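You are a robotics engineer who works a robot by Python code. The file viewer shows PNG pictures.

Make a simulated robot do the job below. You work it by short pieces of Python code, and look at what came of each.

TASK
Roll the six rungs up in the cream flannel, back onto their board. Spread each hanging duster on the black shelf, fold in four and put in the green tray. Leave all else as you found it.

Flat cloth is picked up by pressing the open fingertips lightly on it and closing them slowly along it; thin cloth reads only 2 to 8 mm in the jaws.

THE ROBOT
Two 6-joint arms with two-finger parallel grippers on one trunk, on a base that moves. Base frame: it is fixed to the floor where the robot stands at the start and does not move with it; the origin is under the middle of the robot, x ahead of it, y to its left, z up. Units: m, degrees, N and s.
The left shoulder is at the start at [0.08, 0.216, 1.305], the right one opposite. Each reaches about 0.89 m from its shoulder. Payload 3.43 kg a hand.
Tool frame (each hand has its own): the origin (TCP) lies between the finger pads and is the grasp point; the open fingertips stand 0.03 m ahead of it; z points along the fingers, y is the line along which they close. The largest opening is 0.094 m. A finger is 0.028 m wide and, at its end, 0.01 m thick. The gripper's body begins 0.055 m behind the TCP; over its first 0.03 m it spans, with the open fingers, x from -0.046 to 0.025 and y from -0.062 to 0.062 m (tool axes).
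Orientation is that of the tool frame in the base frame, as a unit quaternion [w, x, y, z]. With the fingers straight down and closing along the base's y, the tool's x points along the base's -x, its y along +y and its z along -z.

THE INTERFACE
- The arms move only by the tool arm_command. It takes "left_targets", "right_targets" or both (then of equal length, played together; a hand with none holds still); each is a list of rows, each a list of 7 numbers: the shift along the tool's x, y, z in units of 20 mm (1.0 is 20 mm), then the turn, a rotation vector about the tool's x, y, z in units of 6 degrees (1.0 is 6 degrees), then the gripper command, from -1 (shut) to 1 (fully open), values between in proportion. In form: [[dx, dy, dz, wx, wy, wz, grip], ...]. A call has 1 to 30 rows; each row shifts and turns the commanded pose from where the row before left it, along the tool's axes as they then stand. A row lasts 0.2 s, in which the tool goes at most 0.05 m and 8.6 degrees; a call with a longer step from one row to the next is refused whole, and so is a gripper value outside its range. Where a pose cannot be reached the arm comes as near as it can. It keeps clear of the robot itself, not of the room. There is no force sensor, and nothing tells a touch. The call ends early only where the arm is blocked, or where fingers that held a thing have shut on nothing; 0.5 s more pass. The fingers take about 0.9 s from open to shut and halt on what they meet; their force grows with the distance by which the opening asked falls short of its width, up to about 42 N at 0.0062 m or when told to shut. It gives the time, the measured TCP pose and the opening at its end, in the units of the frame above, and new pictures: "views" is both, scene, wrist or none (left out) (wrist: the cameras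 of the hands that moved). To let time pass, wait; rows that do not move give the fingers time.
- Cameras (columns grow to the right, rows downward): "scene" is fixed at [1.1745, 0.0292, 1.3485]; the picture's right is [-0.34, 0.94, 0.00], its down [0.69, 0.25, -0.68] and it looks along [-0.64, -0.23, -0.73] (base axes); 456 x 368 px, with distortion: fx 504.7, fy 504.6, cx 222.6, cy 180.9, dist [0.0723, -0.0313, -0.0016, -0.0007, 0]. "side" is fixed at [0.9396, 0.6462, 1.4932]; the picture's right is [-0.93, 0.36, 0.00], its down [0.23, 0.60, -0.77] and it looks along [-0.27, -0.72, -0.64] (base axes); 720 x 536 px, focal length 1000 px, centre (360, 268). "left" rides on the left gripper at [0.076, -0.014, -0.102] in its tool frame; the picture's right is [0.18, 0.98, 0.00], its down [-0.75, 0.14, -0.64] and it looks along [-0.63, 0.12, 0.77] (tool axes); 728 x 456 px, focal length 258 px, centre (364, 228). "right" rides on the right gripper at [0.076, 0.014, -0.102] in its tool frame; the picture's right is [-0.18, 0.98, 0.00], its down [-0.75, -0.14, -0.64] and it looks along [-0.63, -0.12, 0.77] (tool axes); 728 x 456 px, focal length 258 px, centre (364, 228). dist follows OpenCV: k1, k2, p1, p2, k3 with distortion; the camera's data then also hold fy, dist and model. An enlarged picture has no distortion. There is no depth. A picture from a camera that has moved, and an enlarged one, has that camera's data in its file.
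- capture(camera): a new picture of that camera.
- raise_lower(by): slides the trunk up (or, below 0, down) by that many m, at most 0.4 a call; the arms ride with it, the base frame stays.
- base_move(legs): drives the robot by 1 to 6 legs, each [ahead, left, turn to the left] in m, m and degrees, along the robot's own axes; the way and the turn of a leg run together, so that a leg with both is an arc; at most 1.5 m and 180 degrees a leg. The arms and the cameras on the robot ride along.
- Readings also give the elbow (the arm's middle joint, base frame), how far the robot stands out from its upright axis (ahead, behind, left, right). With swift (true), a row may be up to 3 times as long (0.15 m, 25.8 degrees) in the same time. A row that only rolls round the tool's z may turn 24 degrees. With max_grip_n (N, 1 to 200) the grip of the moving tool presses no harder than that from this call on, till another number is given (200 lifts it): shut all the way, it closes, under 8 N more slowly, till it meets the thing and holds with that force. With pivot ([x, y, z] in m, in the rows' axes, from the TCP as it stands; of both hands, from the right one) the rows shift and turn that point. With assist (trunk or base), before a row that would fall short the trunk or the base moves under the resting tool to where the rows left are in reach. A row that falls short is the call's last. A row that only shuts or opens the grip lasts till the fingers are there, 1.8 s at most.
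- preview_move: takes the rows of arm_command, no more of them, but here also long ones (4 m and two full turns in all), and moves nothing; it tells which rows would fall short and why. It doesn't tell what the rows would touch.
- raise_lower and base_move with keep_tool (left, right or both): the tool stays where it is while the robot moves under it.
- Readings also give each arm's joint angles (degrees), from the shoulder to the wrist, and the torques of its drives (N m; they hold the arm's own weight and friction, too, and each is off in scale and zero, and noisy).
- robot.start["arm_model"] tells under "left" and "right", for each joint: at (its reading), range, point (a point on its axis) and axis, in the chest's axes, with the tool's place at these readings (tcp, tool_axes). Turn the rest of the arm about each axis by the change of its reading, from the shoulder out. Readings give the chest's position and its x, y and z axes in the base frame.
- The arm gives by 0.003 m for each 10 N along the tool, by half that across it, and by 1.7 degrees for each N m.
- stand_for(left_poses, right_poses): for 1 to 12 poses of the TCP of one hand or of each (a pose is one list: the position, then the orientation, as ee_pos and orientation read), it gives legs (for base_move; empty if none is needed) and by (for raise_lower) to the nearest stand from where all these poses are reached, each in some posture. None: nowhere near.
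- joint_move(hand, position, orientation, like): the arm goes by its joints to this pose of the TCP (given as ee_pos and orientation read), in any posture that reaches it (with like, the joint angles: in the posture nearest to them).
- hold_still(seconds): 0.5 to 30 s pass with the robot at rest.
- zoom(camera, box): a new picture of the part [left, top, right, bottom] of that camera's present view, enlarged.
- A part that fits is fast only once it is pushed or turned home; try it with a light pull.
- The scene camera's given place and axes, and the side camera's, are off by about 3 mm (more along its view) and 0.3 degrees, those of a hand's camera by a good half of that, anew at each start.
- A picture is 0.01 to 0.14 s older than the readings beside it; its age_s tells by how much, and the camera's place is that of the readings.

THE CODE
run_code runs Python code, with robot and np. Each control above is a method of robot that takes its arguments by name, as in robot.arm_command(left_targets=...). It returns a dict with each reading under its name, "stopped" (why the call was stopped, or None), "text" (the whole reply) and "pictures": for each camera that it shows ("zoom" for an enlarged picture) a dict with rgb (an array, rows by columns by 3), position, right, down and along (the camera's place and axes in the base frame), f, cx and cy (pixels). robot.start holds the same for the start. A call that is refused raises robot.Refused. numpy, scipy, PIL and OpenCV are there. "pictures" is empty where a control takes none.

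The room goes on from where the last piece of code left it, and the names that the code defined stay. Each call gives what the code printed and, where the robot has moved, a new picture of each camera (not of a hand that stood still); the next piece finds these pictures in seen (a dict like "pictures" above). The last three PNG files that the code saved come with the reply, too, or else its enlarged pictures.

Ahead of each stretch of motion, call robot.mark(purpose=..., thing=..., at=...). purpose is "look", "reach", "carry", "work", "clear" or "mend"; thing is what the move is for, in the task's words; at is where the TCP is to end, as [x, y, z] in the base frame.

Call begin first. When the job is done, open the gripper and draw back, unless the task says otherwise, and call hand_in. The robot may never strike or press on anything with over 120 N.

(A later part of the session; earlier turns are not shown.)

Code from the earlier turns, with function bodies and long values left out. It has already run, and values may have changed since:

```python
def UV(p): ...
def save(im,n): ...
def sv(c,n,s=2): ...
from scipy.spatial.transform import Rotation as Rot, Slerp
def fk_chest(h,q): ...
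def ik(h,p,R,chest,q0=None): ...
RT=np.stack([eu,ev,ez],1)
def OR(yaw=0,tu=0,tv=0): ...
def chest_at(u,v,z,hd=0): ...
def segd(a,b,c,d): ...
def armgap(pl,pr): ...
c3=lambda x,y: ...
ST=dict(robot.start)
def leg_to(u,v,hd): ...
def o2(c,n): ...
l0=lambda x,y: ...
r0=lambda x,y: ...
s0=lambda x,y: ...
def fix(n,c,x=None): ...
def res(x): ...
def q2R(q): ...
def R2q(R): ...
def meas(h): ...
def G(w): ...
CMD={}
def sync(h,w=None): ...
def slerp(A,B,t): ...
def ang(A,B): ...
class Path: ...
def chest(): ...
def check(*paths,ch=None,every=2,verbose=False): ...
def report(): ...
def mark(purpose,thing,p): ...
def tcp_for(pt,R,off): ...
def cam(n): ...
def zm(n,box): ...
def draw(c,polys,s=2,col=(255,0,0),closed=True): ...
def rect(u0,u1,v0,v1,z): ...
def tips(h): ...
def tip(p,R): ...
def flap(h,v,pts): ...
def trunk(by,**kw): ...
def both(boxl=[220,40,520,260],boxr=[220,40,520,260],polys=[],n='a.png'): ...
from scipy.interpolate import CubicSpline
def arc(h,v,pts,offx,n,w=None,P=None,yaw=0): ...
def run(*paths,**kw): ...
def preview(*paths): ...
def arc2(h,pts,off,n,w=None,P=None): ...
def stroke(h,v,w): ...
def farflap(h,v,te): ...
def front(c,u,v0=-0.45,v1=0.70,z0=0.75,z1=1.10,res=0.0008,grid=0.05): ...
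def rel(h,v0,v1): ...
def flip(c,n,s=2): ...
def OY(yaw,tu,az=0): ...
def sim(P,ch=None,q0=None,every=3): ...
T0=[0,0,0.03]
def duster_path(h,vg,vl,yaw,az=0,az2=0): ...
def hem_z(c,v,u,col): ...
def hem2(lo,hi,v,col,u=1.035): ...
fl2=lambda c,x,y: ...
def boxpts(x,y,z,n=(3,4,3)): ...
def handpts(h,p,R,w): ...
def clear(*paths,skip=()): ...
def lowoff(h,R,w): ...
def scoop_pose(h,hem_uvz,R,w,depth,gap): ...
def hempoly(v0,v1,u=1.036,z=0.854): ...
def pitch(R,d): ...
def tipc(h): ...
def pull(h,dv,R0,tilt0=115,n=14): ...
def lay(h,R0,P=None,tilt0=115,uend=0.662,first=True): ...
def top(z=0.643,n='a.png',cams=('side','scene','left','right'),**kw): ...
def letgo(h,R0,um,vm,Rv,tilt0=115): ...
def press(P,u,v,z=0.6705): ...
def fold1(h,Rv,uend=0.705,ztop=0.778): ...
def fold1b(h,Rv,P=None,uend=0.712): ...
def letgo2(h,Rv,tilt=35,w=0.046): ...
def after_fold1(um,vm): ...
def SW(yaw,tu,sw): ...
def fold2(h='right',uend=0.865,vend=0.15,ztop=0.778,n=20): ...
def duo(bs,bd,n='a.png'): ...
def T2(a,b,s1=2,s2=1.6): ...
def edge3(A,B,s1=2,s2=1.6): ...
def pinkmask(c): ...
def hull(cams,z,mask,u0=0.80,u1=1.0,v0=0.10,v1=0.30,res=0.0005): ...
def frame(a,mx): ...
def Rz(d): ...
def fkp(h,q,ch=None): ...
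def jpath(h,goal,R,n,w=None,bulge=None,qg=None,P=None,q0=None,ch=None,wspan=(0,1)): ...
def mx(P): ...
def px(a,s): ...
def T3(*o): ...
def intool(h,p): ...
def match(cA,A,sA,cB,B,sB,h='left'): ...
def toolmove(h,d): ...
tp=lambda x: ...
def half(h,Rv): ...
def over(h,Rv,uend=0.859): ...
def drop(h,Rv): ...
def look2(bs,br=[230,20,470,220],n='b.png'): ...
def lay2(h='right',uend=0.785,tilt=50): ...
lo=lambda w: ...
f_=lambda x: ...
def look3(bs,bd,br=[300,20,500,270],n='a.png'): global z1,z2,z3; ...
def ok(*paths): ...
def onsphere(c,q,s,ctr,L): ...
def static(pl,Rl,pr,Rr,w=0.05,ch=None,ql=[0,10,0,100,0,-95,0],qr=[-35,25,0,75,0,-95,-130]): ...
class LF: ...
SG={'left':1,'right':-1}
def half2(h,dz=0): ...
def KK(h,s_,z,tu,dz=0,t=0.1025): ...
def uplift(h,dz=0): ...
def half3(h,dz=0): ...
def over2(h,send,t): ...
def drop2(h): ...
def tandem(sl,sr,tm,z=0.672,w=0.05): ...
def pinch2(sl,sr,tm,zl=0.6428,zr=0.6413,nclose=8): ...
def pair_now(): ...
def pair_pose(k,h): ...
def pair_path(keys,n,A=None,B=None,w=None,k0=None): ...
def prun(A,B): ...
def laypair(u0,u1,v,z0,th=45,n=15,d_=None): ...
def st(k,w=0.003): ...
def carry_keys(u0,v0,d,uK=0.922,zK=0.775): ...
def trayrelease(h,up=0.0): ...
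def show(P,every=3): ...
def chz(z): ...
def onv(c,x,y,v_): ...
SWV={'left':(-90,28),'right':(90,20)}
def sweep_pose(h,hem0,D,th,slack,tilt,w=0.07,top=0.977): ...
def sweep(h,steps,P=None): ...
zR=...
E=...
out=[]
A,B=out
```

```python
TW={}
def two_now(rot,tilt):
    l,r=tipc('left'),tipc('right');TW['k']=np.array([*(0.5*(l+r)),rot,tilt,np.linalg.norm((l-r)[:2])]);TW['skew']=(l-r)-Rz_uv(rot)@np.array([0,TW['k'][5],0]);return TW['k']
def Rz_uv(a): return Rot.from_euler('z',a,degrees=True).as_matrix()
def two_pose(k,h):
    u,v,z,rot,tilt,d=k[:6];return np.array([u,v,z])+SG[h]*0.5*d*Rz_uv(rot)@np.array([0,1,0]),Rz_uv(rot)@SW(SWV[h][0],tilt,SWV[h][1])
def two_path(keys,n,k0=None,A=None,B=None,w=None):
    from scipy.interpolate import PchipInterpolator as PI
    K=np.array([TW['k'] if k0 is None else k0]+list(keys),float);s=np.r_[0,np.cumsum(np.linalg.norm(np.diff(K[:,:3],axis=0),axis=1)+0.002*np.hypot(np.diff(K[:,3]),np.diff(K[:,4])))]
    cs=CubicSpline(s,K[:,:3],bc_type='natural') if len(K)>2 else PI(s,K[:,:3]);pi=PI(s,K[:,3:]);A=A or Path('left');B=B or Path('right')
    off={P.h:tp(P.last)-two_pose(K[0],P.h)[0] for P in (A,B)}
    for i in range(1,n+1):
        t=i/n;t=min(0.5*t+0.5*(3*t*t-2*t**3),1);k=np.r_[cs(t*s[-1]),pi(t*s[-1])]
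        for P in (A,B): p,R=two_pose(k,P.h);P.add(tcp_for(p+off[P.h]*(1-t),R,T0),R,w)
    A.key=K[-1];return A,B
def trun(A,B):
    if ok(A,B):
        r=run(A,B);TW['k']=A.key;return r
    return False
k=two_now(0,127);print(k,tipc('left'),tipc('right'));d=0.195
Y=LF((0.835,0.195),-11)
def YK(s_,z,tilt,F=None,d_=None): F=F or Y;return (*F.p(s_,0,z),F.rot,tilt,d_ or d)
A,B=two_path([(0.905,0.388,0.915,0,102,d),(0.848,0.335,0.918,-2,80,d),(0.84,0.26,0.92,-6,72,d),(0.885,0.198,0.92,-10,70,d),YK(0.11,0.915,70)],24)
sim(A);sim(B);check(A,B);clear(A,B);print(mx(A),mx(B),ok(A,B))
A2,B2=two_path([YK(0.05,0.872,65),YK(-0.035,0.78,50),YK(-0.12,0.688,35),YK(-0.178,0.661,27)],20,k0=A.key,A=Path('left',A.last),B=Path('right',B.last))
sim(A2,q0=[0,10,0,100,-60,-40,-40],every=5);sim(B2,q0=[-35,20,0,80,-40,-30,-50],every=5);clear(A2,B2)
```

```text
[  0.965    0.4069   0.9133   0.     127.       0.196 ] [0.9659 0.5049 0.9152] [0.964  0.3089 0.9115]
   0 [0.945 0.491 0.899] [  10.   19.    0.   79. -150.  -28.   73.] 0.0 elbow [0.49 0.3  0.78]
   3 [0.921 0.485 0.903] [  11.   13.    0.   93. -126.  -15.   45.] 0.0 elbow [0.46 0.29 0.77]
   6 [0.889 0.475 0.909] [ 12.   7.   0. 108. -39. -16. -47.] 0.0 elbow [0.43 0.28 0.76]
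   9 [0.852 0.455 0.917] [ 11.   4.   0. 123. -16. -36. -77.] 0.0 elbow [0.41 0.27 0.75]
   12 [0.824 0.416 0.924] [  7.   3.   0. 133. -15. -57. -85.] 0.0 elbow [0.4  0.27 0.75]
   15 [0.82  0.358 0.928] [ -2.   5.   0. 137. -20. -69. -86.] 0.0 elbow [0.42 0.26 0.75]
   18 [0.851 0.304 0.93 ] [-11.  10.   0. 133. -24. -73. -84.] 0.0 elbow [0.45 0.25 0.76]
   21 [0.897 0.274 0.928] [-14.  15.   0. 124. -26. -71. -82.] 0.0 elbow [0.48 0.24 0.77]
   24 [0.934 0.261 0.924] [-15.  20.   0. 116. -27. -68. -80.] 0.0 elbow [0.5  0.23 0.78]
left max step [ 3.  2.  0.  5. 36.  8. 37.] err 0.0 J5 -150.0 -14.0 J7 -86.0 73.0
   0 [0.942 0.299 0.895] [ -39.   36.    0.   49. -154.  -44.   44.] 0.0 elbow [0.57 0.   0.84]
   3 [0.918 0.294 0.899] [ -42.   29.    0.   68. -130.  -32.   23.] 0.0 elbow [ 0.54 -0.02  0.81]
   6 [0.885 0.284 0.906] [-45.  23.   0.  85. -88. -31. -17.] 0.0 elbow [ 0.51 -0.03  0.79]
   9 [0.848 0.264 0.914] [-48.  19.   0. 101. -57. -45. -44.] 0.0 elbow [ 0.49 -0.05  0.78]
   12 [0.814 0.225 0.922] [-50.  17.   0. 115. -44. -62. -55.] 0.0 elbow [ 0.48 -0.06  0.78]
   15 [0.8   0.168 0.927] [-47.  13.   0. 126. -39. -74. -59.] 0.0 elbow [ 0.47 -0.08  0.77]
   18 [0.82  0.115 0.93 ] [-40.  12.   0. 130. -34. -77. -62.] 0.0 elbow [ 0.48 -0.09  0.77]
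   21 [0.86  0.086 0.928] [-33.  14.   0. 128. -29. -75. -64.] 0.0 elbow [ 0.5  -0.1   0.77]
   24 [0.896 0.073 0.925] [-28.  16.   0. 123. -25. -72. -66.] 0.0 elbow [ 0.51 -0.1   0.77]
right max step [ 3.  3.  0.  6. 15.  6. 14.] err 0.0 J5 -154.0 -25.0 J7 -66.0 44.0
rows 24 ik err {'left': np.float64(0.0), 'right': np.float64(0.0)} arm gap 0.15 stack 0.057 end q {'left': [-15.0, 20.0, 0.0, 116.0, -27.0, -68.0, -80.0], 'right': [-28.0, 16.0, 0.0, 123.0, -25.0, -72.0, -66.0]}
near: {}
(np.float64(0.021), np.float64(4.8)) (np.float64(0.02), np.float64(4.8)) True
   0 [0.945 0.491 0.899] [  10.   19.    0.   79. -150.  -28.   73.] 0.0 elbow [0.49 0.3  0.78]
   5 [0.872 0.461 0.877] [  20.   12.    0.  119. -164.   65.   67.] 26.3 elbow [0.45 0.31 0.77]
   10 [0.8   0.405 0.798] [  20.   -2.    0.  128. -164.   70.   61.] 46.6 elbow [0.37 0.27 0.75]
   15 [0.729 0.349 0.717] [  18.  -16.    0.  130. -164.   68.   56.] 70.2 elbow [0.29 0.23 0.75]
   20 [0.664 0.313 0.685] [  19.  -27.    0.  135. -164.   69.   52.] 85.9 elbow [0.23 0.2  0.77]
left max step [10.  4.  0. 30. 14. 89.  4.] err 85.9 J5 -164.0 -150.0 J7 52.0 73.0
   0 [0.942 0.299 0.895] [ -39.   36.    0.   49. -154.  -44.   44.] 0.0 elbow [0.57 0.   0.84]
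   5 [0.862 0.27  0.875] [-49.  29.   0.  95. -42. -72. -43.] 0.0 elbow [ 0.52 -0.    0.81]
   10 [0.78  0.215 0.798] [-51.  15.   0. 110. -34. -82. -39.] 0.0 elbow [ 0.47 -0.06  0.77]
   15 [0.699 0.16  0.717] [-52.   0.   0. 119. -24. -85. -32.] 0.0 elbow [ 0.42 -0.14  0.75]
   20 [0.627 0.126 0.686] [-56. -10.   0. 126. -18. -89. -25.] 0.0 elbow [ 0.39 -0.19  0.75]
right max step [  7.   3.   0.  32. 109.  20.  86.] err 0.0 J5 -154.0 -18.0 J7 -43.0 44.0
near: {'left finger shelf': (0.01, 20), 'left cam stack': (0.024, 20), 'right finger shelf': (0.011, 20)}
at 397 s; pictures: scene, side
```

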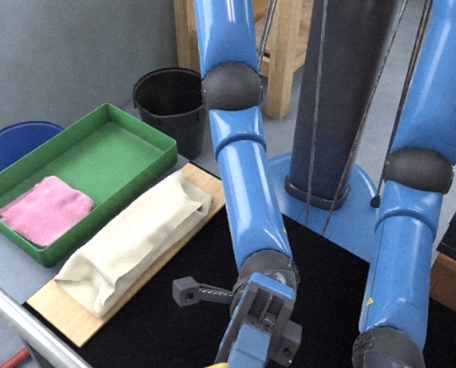

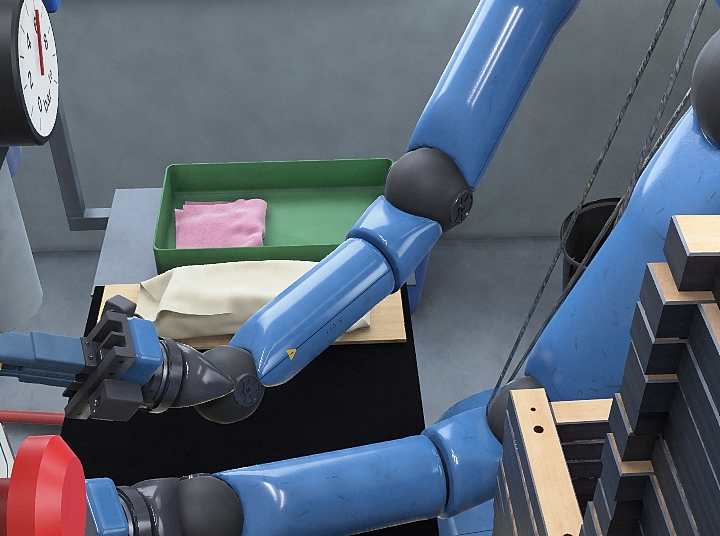

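```python
def two_path(keys,n,k0=None,A=None,B=None,w=None):
    from scipy.interpolate import PchipInterpolator as PI
    K=np.array([TW['k'] if k0 is None else k0]+list(keys),float);s=np.r_[0,np.cumsum(np.linalg.norm(np.diff(K[:,:3],axis=0),axis=1)+0.002*np.hypot(np.diff(K[:,3]),np.diff(K[:,4])))]
    cs=CubicSpline(s,K[:,:3],bc_type='natural') if len(K)>2 else PI(s,K[:,:3]);pi=PI(s,K[:,3:]);A=Path('left') if A is None else A;B=Path('right') if B is None else B
    off={P.h:tp(P.last)-two_pose(K[0],P.h)[0] for P in (A,B)}
    for i in range(1,n+1):
        t=i/n;t=min(0.5*t+0.5*(3*t*t-2*t**3),1);k=np.r_[cs(t*s[-1]),pi(t*s[-1])]
        for P in (A,B): p,R=two_pose(k,P.h);P.add(tcp_for(p+off[P.h]*(1-t),R,T0),R,w)
    A.key=K[-1];return A,B
A,B=two_path([(0.91,0.385,0.915,4,102,d),(0.85,0.33,0.918,0,80,d),(0.842,0.258,0.92,-6,72,d),(0.885,0.198,0.92,-10,70,d),YK(0.11,0.915,70)],26)
sim(A,every=0);sim(B,every=0);check(A,B);clear(A,B)
if ok(A,B):
    mark('carry','yellow duster, off the rail to the black shelf',A.last[0])
    if trun(A,B):
        trunk(0.07,keep_tool='both');ST.update(robot.hold_still(seconds=2.5))
        duo([60,180,330,368],[20,200,330,536])
```

```text
left max step [ 3.  2.  0.  5. 23.  6. 25.] err 0.0 J5 -150.0 -20.0 J7 -85.0 73.0
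right max step [ 2.  2.  0.  6. 18.  6. 16.] err 0.0 J5 -154.0 -25.0 J7 -66.0 44.0
rows 26 ik err {'left': np.float64(0.0), 'right': np.float64(0.0)} arm gap 0.15 stack 0.064 end q {'left': [-15.0, 20.0, 0.0, 116.0, -27.0, -68.0, -80.0], 'right': [-28.0, 16.0, 0.0, 123.0, -25.0, -72.0, -66.0]}
near: {}
left [0.9352 0.2607 0.9234] err [ 0.7  0.1 -0.7] ang 0.3 w 0.006 q [-15.  20.   0. 116. -27. -68. -80.] tq [0.19, 13.66, 0.18, 6.96, -0.35, 0.92, -0.18]
right [0.8989 0.0711 0.924 ] err [ 2.4 -2.2 -0.6] ang 0.3 w 0.0049 q [-28.  16.   0. 123. -25. -71. -66.] tq [-1.17, 8.95, -1.29, 8.98, -0.15, 1.22, 0.09]
t 406.2 chest [0.2963 0.0306 1.1119] stopped None
left [0.936  0.2607 0.9221] err [ 1.5  0.  -2. ] ang 0.3 w 0.006 q [-15.  14.   0. 110. -30. -58. -74.] tq [0.01, 13.93, -0.08, 7.73, -0.46, 0.92, -0.18]
right [0.8989 0.0708 0.9229] err [ 2.4 -2.5 -1.7] ang 0.2 w 0.0049 q [-28.   9.   0. 118. -27. -60. -60.] tq [-0.87, 8.58, -0.96, 10.35, -0.09, 1.19, 0.0]
t 408.0 chest [0.2965 0.0305 1.1812] stopped None
at 412 s; pictures: scene, right, left, side, a.png
```

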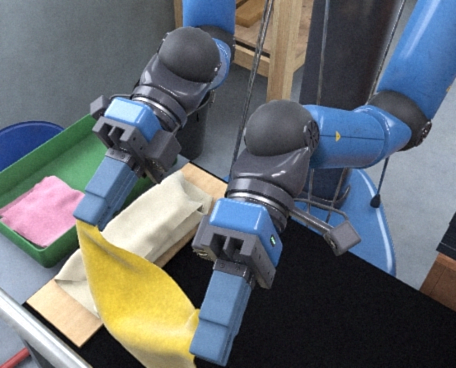

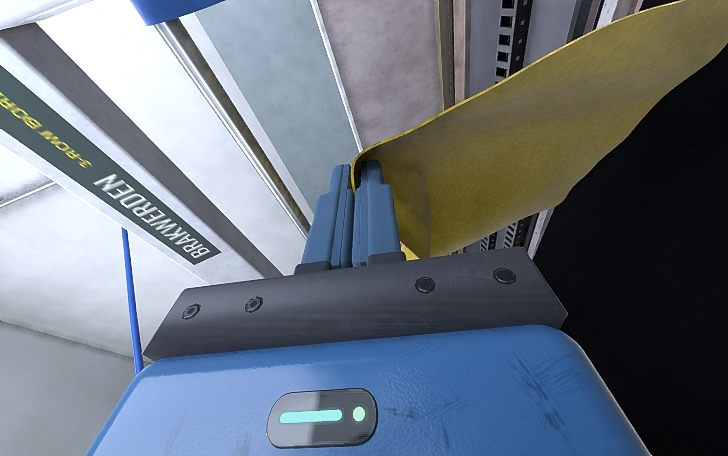

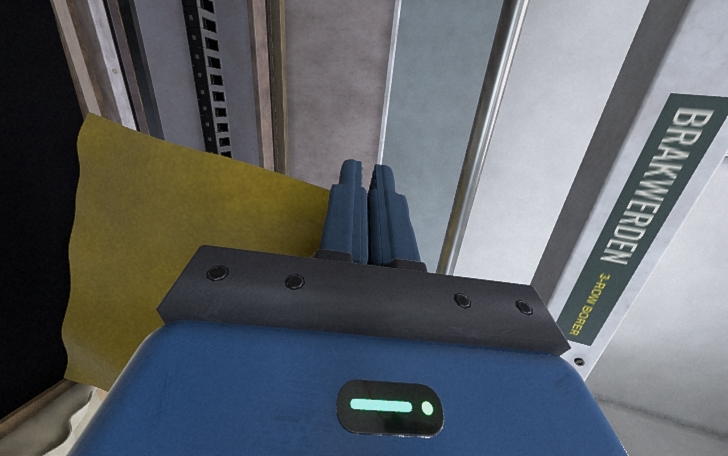

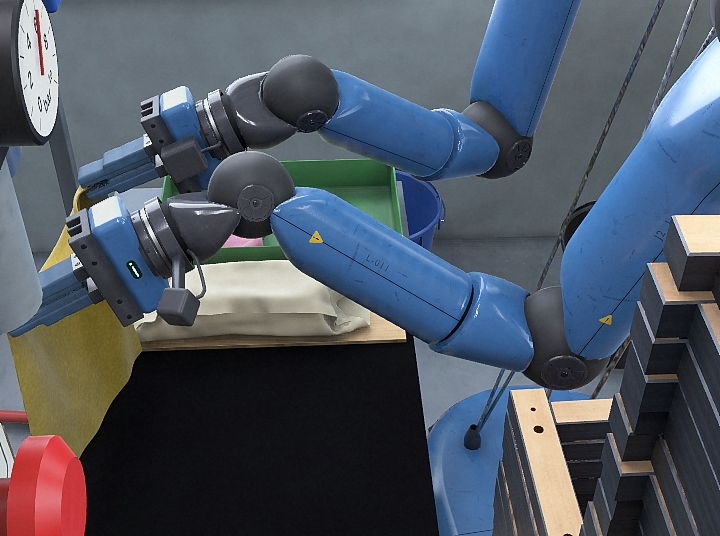

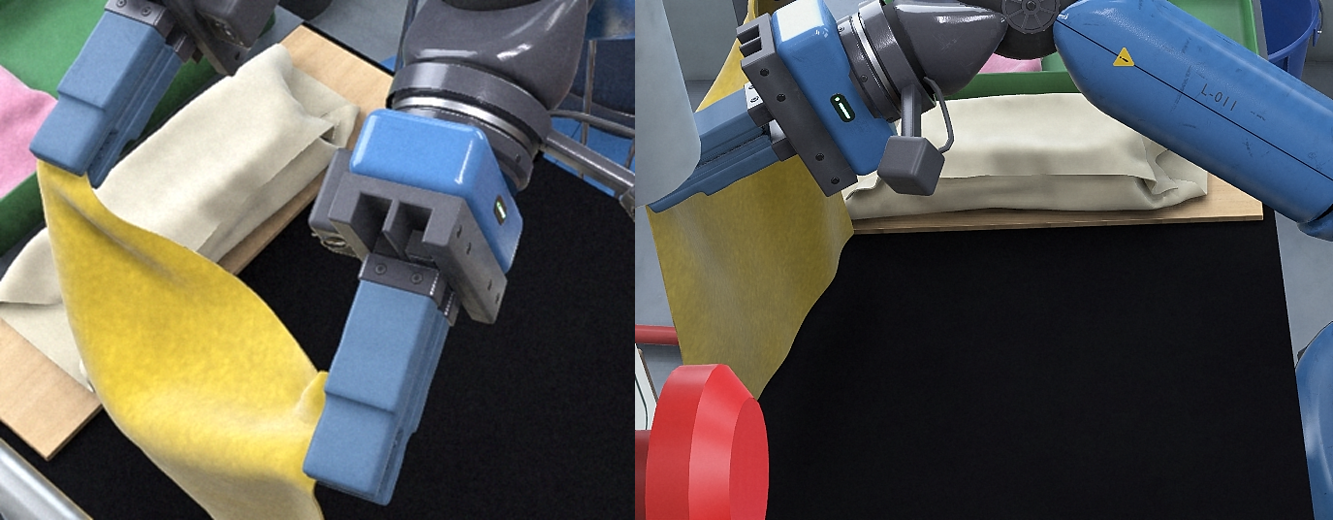

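```python
cl,cr,cs=cam('left'),cam('right'),cam('side')
p=T3((cl,(88,112),1),(cr,(566,197),1));print(p,Y.loc(p[0]))
p=T3((cl,(66,378),1),(cs,(141,351),1));print(p,Y.loc(p[0]))
print(Y.loc(tipc('left')),Y.loc(tipc('right')))
save(np.hstack([cl['rgb'],cr['rgb']]),'a.png')
```

```text
(array([0.9817, 0.2858, 0.648 ]), [0.0058, 0.0058]) [0.1267 0.1171 0.648 ]
(array([0.9138, 0.0367, 0.643 ]), [0.0001, 0.0001]) [ 0.1076 -0.1404  0.643 ]
[0.11   0.0975 0.915 ] [ 0.11   -0.0975  0.915 ]
at 416 s; pictures: a.png
```

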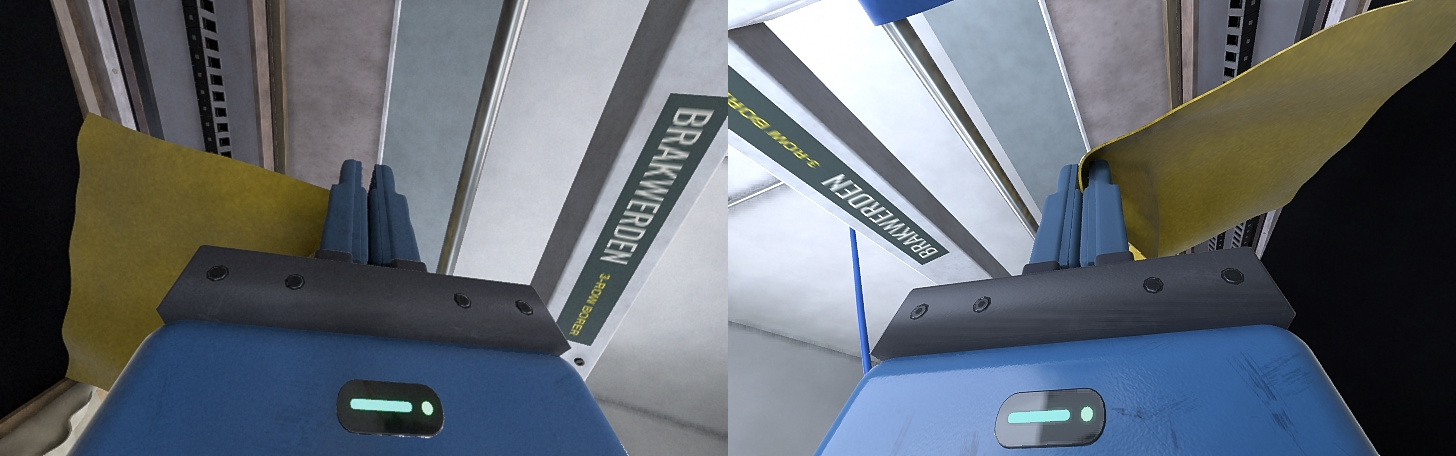

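```python
z1=zm('left',[20,90,220,410]);z2=zm('side',[50,320,190,480]);z3=zm('right',[480,0,728,240])
save(np.hstack([z1['rgb'],z2['rgb']]),'a.png');save(z3['rgb'],'b.png')
```

```text
Traceback (most recent call last):
  File "code186", line 3, in <module>
    save(np.hstack([z1['rgb'],z2['rgb']]),'a.png');save(z3['rgb'],'b.png')
         ~~~~~~~~~^^^^^^^^^^^^^^^^^^^^^^^
ValueError: all the input array dimensions except for the concatenation axis must match exactly, but along dimension 0, the array at index 0 has size 456 and the array at index 1 has size 536
at 419 s; pictures: 624_zoom.png, 625_zoom.png, 626_zoom.png
```

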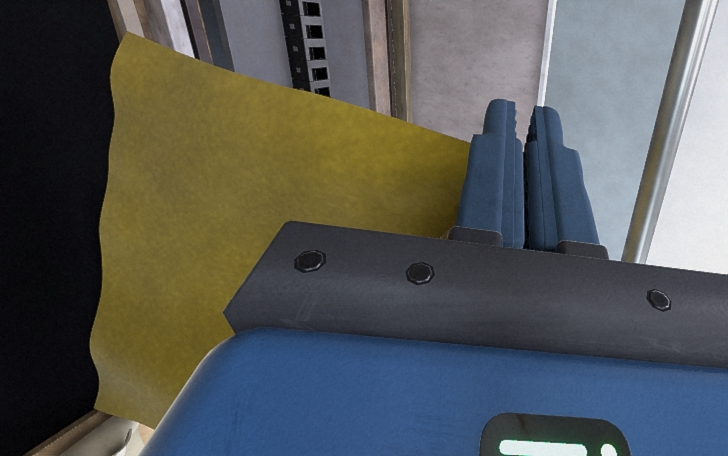

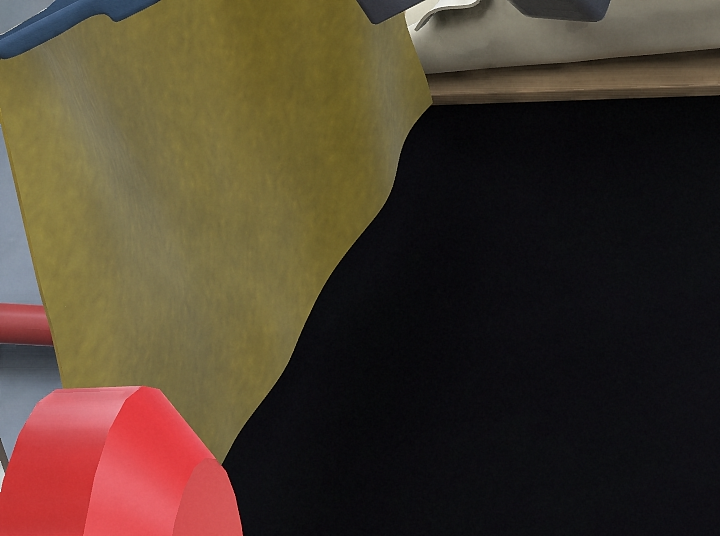

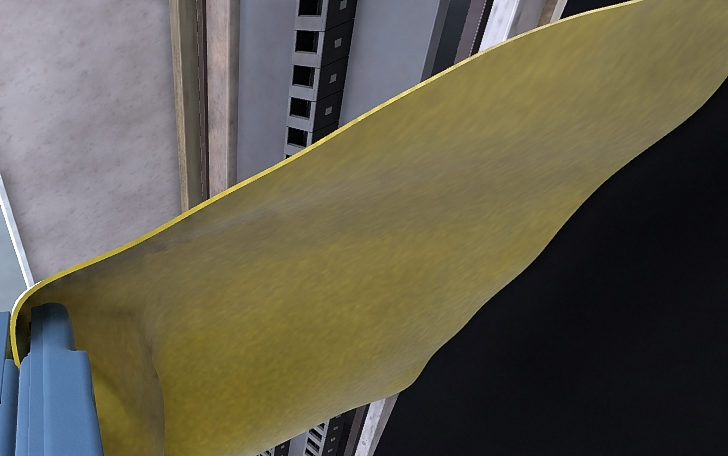

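```python
for o in [((z1,(94,408),1),(z2,(431,104),1)),((z1,(127,31),1),(z3,(398,393),1)),((z1,(110,75),1),(z3,(412,384),1))]:
    p=T3(*o);print(p,Y.loc(p[0]))
match(z1,[(127,31),(110,75),(114,115),(107,175),(99,230),(101,280),(90,345),(98,380),(94,408)],1,z2,[(400,160),(392,195),(330,275),(295,352),(225,460)],1)
```

```text
(array([0.9106, 0.0486, 0.6546]), [0.0, 0.0]) [ 0.1021 -0.1293  0.6546]
(array([0.9742, 0.2873, 0.6695]), [0.0026, 0.0026]) [0.119  0.1172 0.6695]
(array([0.9606, 0.2642, 0.6761]), [0.0003, 0.0003]) [0.1101 0.0919 0.6761]
   (400, 160) [103. 202.] (array([0.8679, 0.2596, 0.8397]), [0.0, 0.0]) [   3.4 -101.3  -36.5]
   (392, 195) [ 90. 345.] (array([0.9161, 0.1033, 0.6658]), [0.0004, 0.0004]) [-185.9 -237.9   13.3]
   (330, 275) [116.  60.] (array([0.8843, 0.29  , 0.8279]), [0.0, 0.0]) [  26.2 -108.8   -9. ]
   (295, 352) [ 96. 309.] (array([0.9926, 0.0106, 0.4835]), [0.0, 0.0]) [-323.3 -377.1  110.3]
   (225, 460) [113.  67.] (array([0.9305, 0.2762, 0.7374]), [0.0, 0.0]) [ -13.5 -177.3   56.2]
at 419 s; pictures: none, as the robot has not moved
```

```python
A,B=two_path([YK(0.06,0.885,66),YK(0.0,0.858,60),YK(-0.07,0.797,51),YK(-0.132,0.722,39),YK(-0.181,0.661,27)],24)
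sim(A,every=0);sim(B,every=0);check(A,B);clear(A,B)
if ok(A,B):
    mark('work','yellow duster, spread on the black shelf',A.last[0])
    if trun(A,B): Y.view(z=0.645,a0=-0.24,a1=0.12,t0=-0.17,t1=0.17,res=0.0008)
```

```text
left max step [0. 2. 0. 2. 1. 1. 1.] err 0.0 J5 -30.0 -27.0 J7 -87.0 -74.0
right max step [2. 1. 0. 1. 2. 2. 3.] err 0.0 J5 -34.0 -19.0 J7 -60.0 -20.0
rows 24 ik err {'left': np.float64(0.0), 'right': np.float64(0.0)} arm gap 0.15 stack 0.121 end q {'left': [-12.0, -23.0, 0.0, 122.0, -27.0, -72.0, -87.0], 'right': [-56.0, -12.0, 0.0, 116.0, -19.0, -76.0, -20.0]}
near: {'left finger shelf': (0.01, 24), 'left cam stack': (0.021, 24), 'right finger shelf': (0.011, 24)}
left [0.6617 0.3145 0.6846] err [ 0.2  0.8 -0. ] ang 0.5 w 0.006 q [-12. -23.   0. 122. -26. -71. -88.] tq [0.18, 2.24, 0.08, 8.07, -0.56, 0.34, -0.18]
right [0.6255 0.1246 0.6859] err [ 1.3 -1.6 -0.2] ang 0.4 w 0.0049 q [-56. -12.   0. 116. -19. -76. -20.] tq [-1.11, 3.3, -1.16, 10.02, -0.18, 0.62, 0.13]
t 428.2 chest [0.2961 0.0304 1.1811] stopped None
at 430 s; pictures: scene, right, left, side, a.png
```

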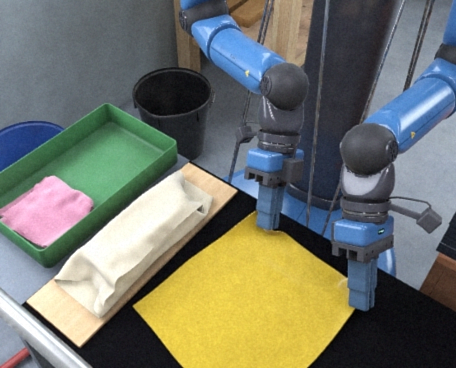

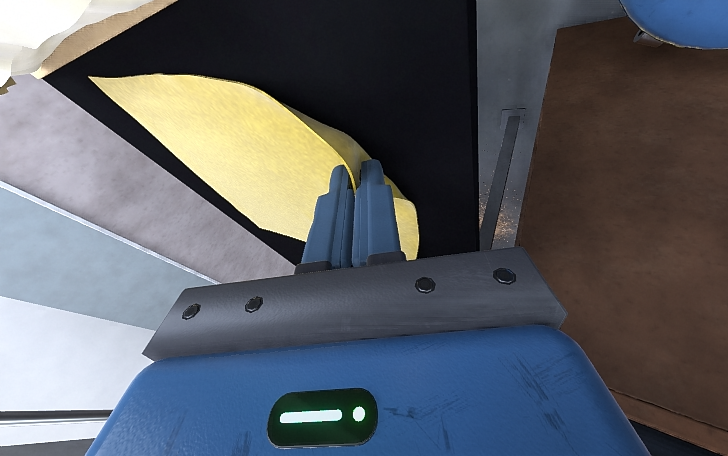

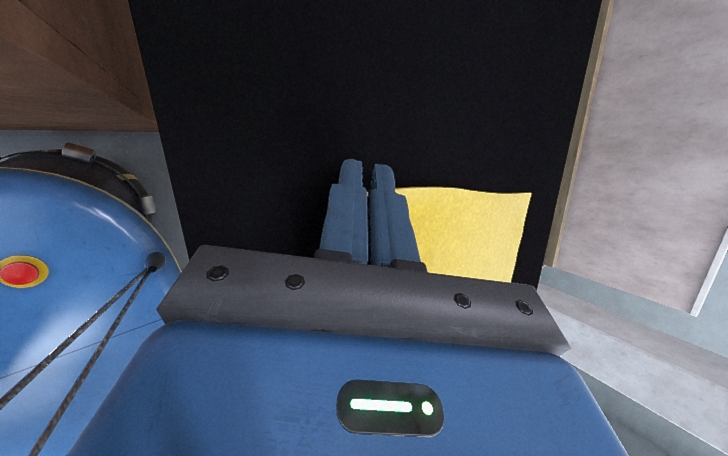

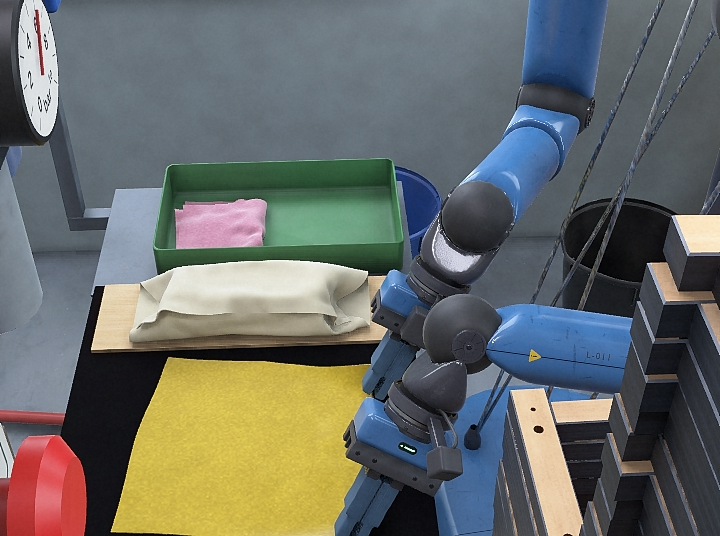

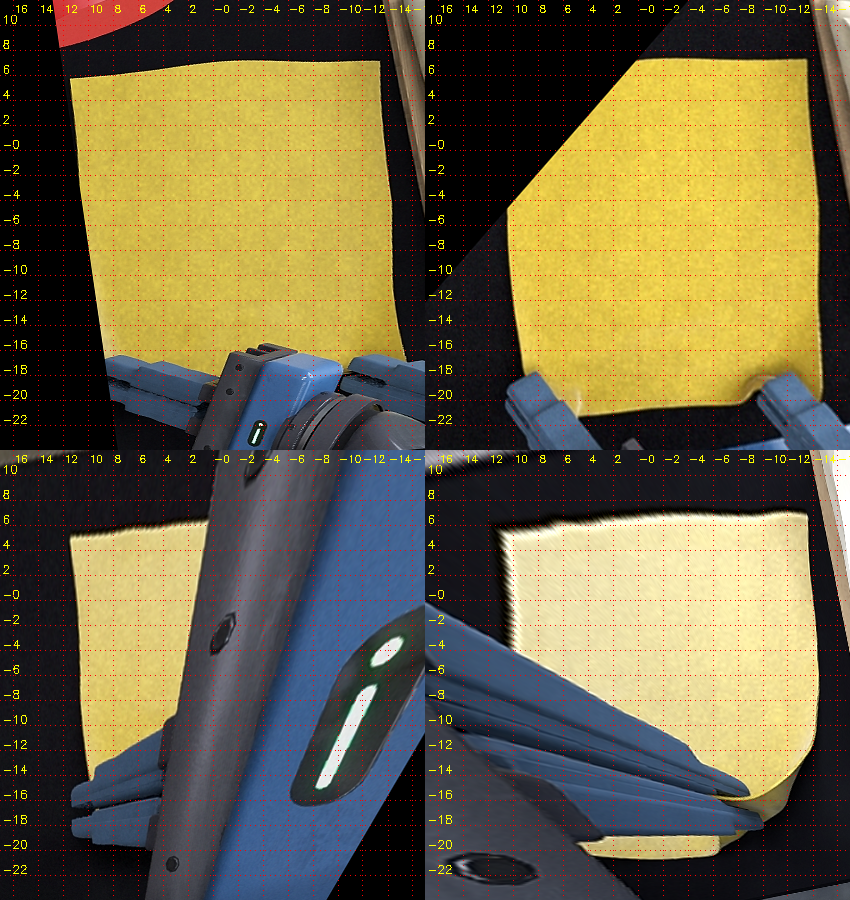

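```python
def letgo2(h,F,sm,tm_,z=0.676,w=0.05):
    t=F.loc(tipc(h));P=Path(h);Rt=lambda tl:Rz_uv(F.rot)@SW(SWV[h][0],tl,SWV[h][1]);Rv=OY(-90*SG[h],0,F.rot)
    for ds,dz,tl,w_ in [(-0.002,0.002,23,0.02),(-0.007,0.004,19,0.046),(-0.010,0.005,18,w)]: P.add(tcp_for(F.p(t[0]+ds,t[1],t[2]+dz),Rt(tl),T0),Rt(tl),w_)
    return arc2(h,[(*F.p(t[0]-0.016,t[1],t[2]+0.018),Rt(15)),(*F.p(t[0]+0.02,0.7*t[1]+0.3*tm_,0.70),slerp(Rt(10),Rv,0.4)),(*F.p(sm,tm_,z),Rv)],T0,11,P=P)
A,B=letgo2('left',Y,-0.064,0.087),letgo2('right',Y,-0.058,-0.119)
check(A,B);clear(A,B);print(mx(A),mx(B))
if ok(A,B):
    mark('clear','yellow duster, spread on the black shelf',A.last[0])
    if run(A,B):
        ST.update(robot.hold_still(seconds=1.5));Y.view(z=0.645,a0=-0.24,a1=0.12,t0=-0.17,t1=0.17,res=0.0008)
```

```text
rows 14 ik err {'left': np.float64(0.0), 'right': np.float64(0.0)} arm gap 0.15 stack 0.112 end q {'left': [-2.0, 15.0, 0.0, 94.0, -0.0, -109.0, -106.0], 'right': [-30.0, 15.0, 0.0, 95.0, 0.0, -109.0, -42.0]}
near: {'left finger shelf': (0.007, 2), 'left cam stack': (0.021, 0), 'right finger shelf': (0.009, 2)}
(np.float64(0.022), np.float64(5.1)) (np.float64(0.022), np.float64(4.4))
left [0.7902 0.2932 0.7061] err [1.4 0.5 0.1] ang 0.0 w 0.0502 q [  -2.   15.    0.   94.    0. -109. -106.] tq [0.31, 12.55, -0.14, 7.26, -0.06, -0.05, -0.08]
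right [0.7572 0.087  0.7055] err [ 1.9 -2.3 -0.5] ang 0.0 w 0.0496 q [ -29.   15.    0.   95.    0. -109.  -43.] tq [-1.21, 8.8, -1.3, 9.62, 0.16, 0.07, 0.17]
t 437.2 chest [0.2964 0.0305 1.1811] stopped None
at 439 s; pictures: scene, right, left, side, a.png
```

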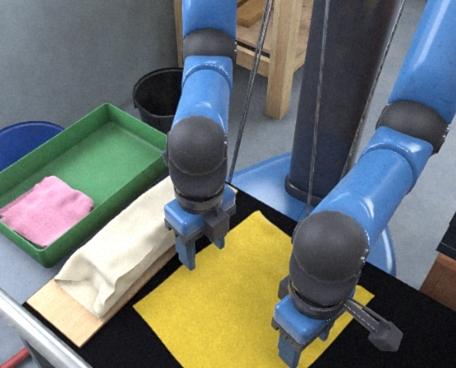

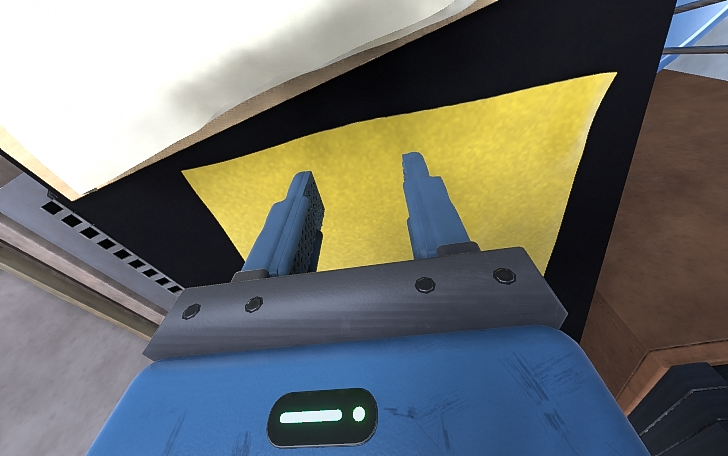

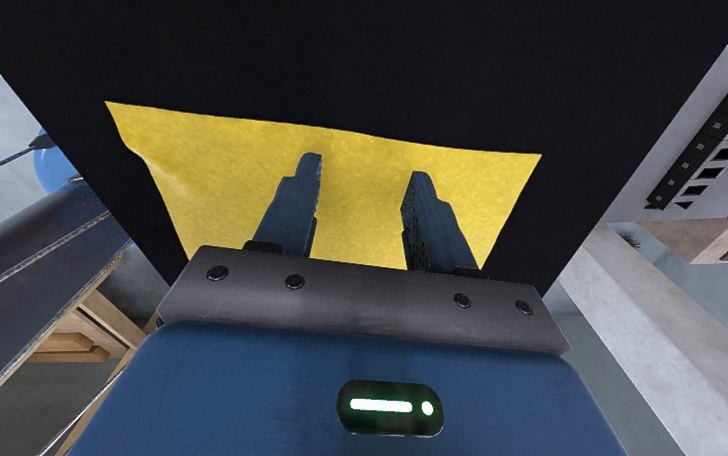

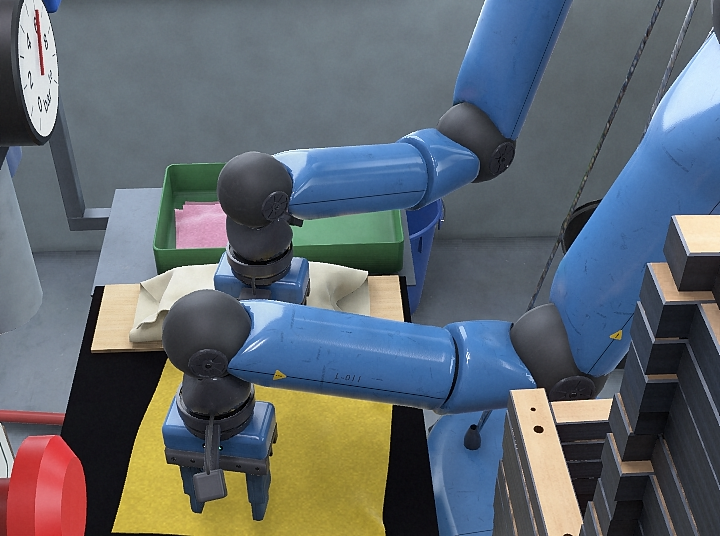

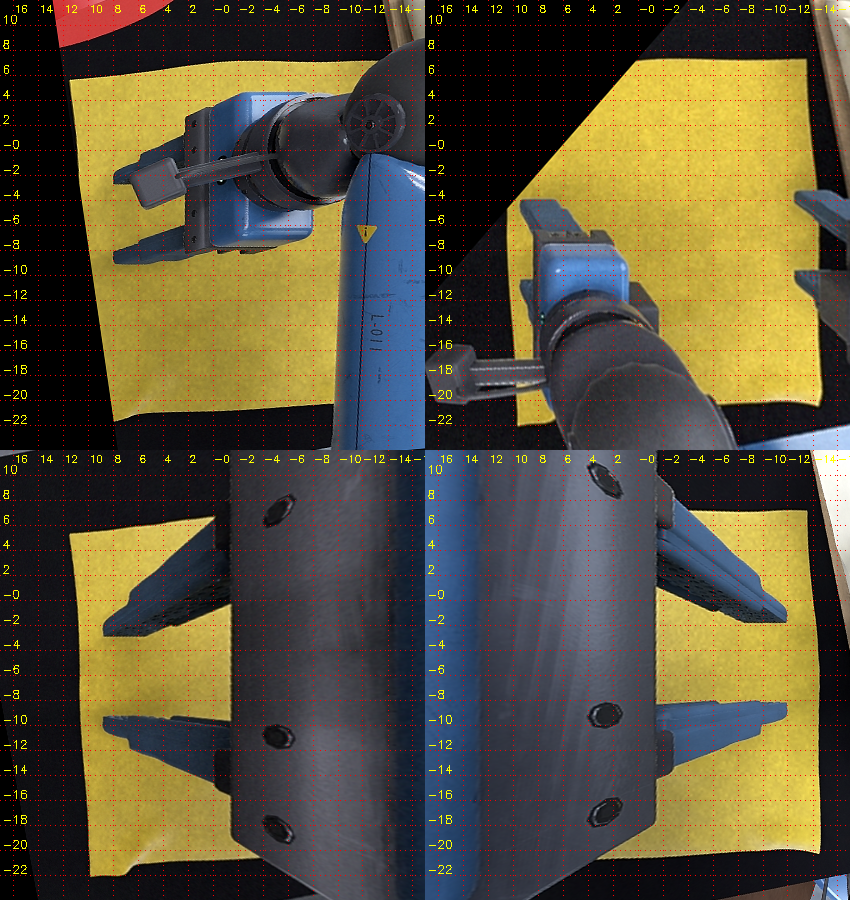

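```python
def midpinch(h,p,rot,z=0.6425,nclose=8):
    R=OY(-90*SG[h],0,rot);q=np.array([p[0],p[1],z])
    return Path(h).to(tcp_for(q+[0,0,0.009],R,T0),R,n=3).to(tcp_for(q,R,T0),n=2).to(w=0,n=nclose,ease=False).wait(2)
A,B=midpinch('left',Y.p(-0.070,0.088,0)-[0.001,0,0],-7.3),midpinch('right',Y.p(-0.0555,-0.119,0)+[-0.0015,0.002,0],-7.3)
check(A,B)
if ok(A,B):
    mark('reach','yellow duster, middle of both side edges',A.last[0])
    if run(A,B): Y.view(z=0.645,a0=-0.24,a1=0.12,t0=-0.17,t1=0.17,res=0.0008)
```

```text
rows 15 ik err {'left': np.float64(0.0), 'right': np.float64(0.0)} arm gap 0.2 stack 0.111 end q {'left': [-2.0, 13.0, 0.0, 91.0, -0.0, -104.0, -103.0], 'right': [-30.0, 14.0, 0.0, 89.0, 0.0, -104.0, -46.0]}
left [0.783  0.2949 0.6725] err [0.9 0.2 0. ] ang 0.4 w 0.0026 q [  -2.   13.    0.   91.    0. -104. -103.] tq [0.19, 12.22, 0.15, 6.89, -0.12, -0.05, -0.09]
right [0.7586 0.089  0.6727] err [ 2.2 -1.8  0.2] ang 0.3 w 0.0024 q [ -29.   14.    0.   89.    0. -104.  -46.] tq [-0.58, 9.17, -1.18, 9.48, 0.15, -0.01, 0.07]
t 445.6 chest [0.2963 0.0305 1.1811] stopped None
at 446 s; pictures: scene, right, left, side, a.png
```

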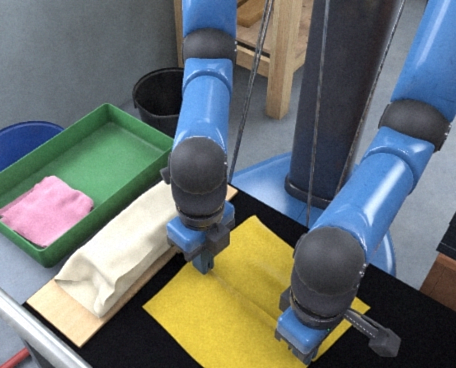

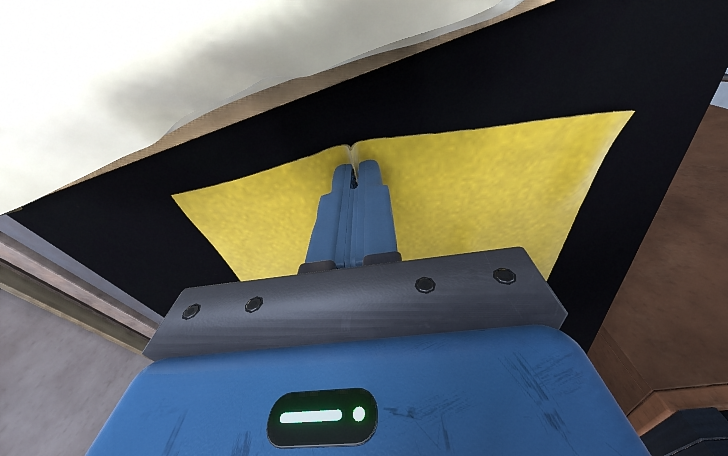

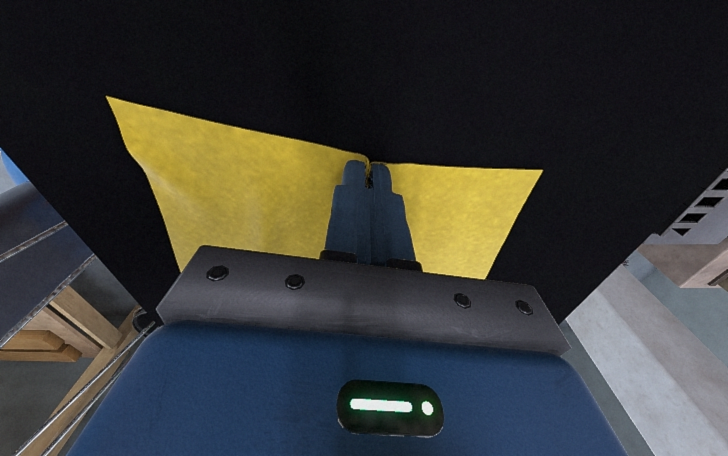

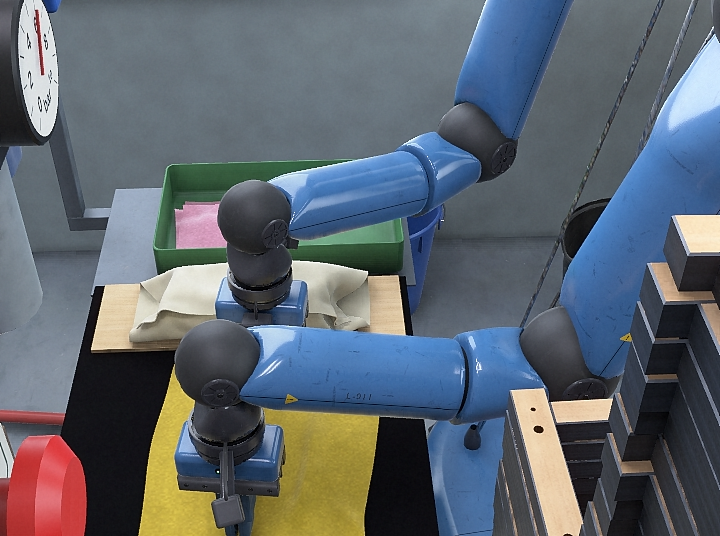

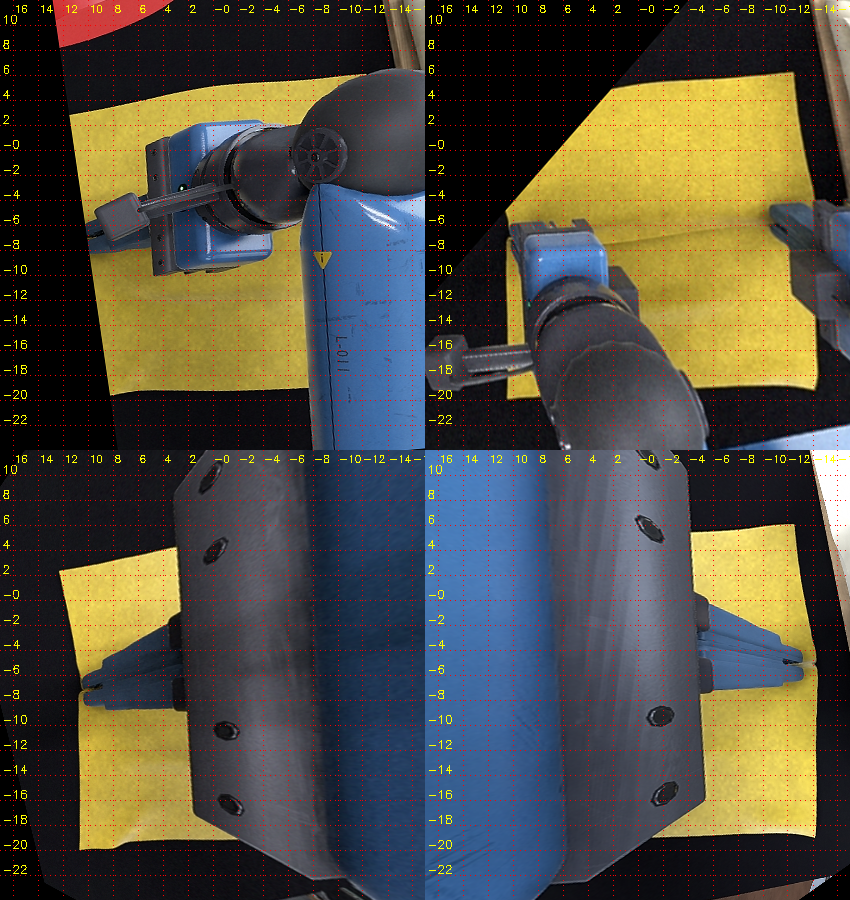

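```python
both([325,135,415,205],[310,125,400,200])
```

```text
at 446 s; pictures: a.png
```

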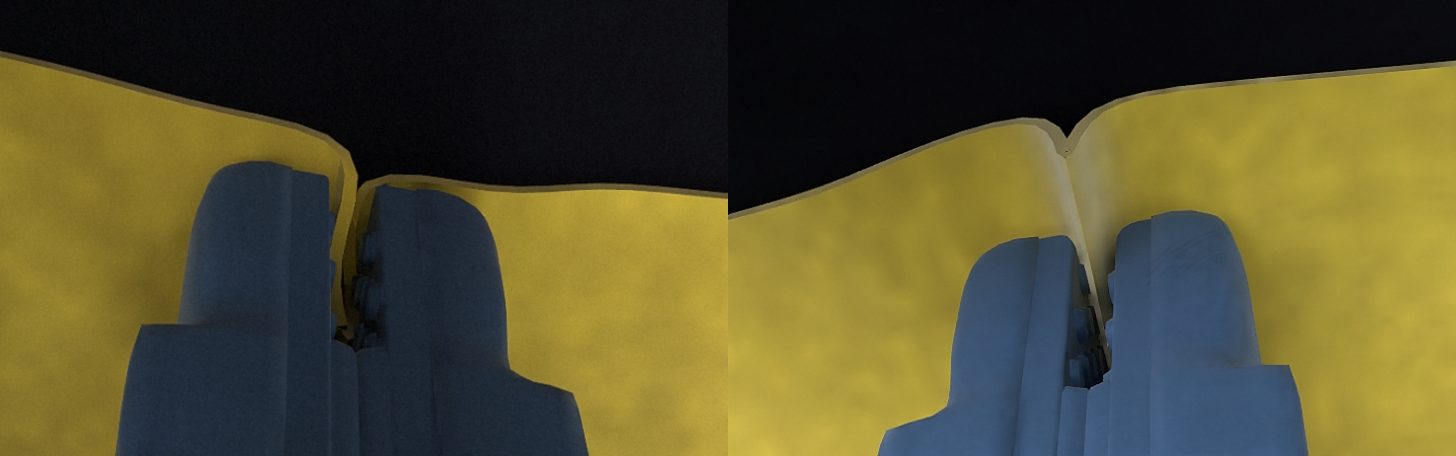

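```python
SWV={'left':(-90,0),'right':(90,0)}
k=two_now(-7.3,0);d=k[5]-0.001;print(k,Y.loc(k[:3]))
def YT(s_,t_,z,tilt,rot): return (*Y.p(s_,t_,z),rot,tilt,d)
A,B=two_path([YT(-0.058,-0.015,0.70,9,-7.5),YT(-0.03,-0.012,0.764,19,-8.5),YT(0.018,-0.008,0.787,23,-10),YT(0.06,-0.005,0.788,23,-11)],16)
sim(A,every=0);sim(B,every=0);check(A,B);clear(A,B)
if ok(A,B):
    mark('work','yellow duster, first fold',A.last[0])
    if trun(A,B):
        ST.update(robot.hold_still(seconds=1.5));duo([60,200,330,368],[60,300,330,536]);both([230,60,480,280],[250,60,500,280],n='b.png')
```

```text
[ 0.7692  0.1928  0.6425 -7.3     0.      0.2056] [-0.0642 -0.0148  0.6425]
left max step [0. 2. 0. 3. 1. 1. 0.] err 0.0 J5 -0.0 6.0 J7 -104.0 -103.0
right max step [1. 2. 0. 3. 2. 1. 1.] err 0.0 J5 -18.0 0.0 J7 -51.0 -45.0
rows 16 ik err {'left': np.float64(0.0), 'right': np.float64(0.0)} arm gap 0.198 stack 0.105 end q {'left': [-2.0, 25.0, 0.0, 97.0, 6.0, -100.0, -104.0], 'right': [-28.0, 24.0, 0.0, 99.0, -17.0, -106.0, -51.0]}
near: {'left finger shelf': (0.001, 0), 'right finger shelf': (0.001, 0)}
left [0.9019 0.2816 0.8148] err [ 0.9  0.3 -0.8] ang 0.5 w 0.0026 q [  -2.   25.    0.   97.    7. -100. -104.] tq [0.26, 15.75, -0.37, 7.14, 0.07, 0.41, -0.11]
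right [0.8638 0.0781 0.8152] err [ 1.9 -2.4 -0.4] ang 0.3 w 0.0024 q [ -28.   24.    0.   99.  -17. -105.  -51.] tq [-1.05, 11.1, -1.03, 9.59, -0.11, 0.39, 0.12]
t 449.4 chest [0.2963 0.0307 1.1811] stopped None
at 452 s; pictures: scene, right, left, side, a.png, b.png
```

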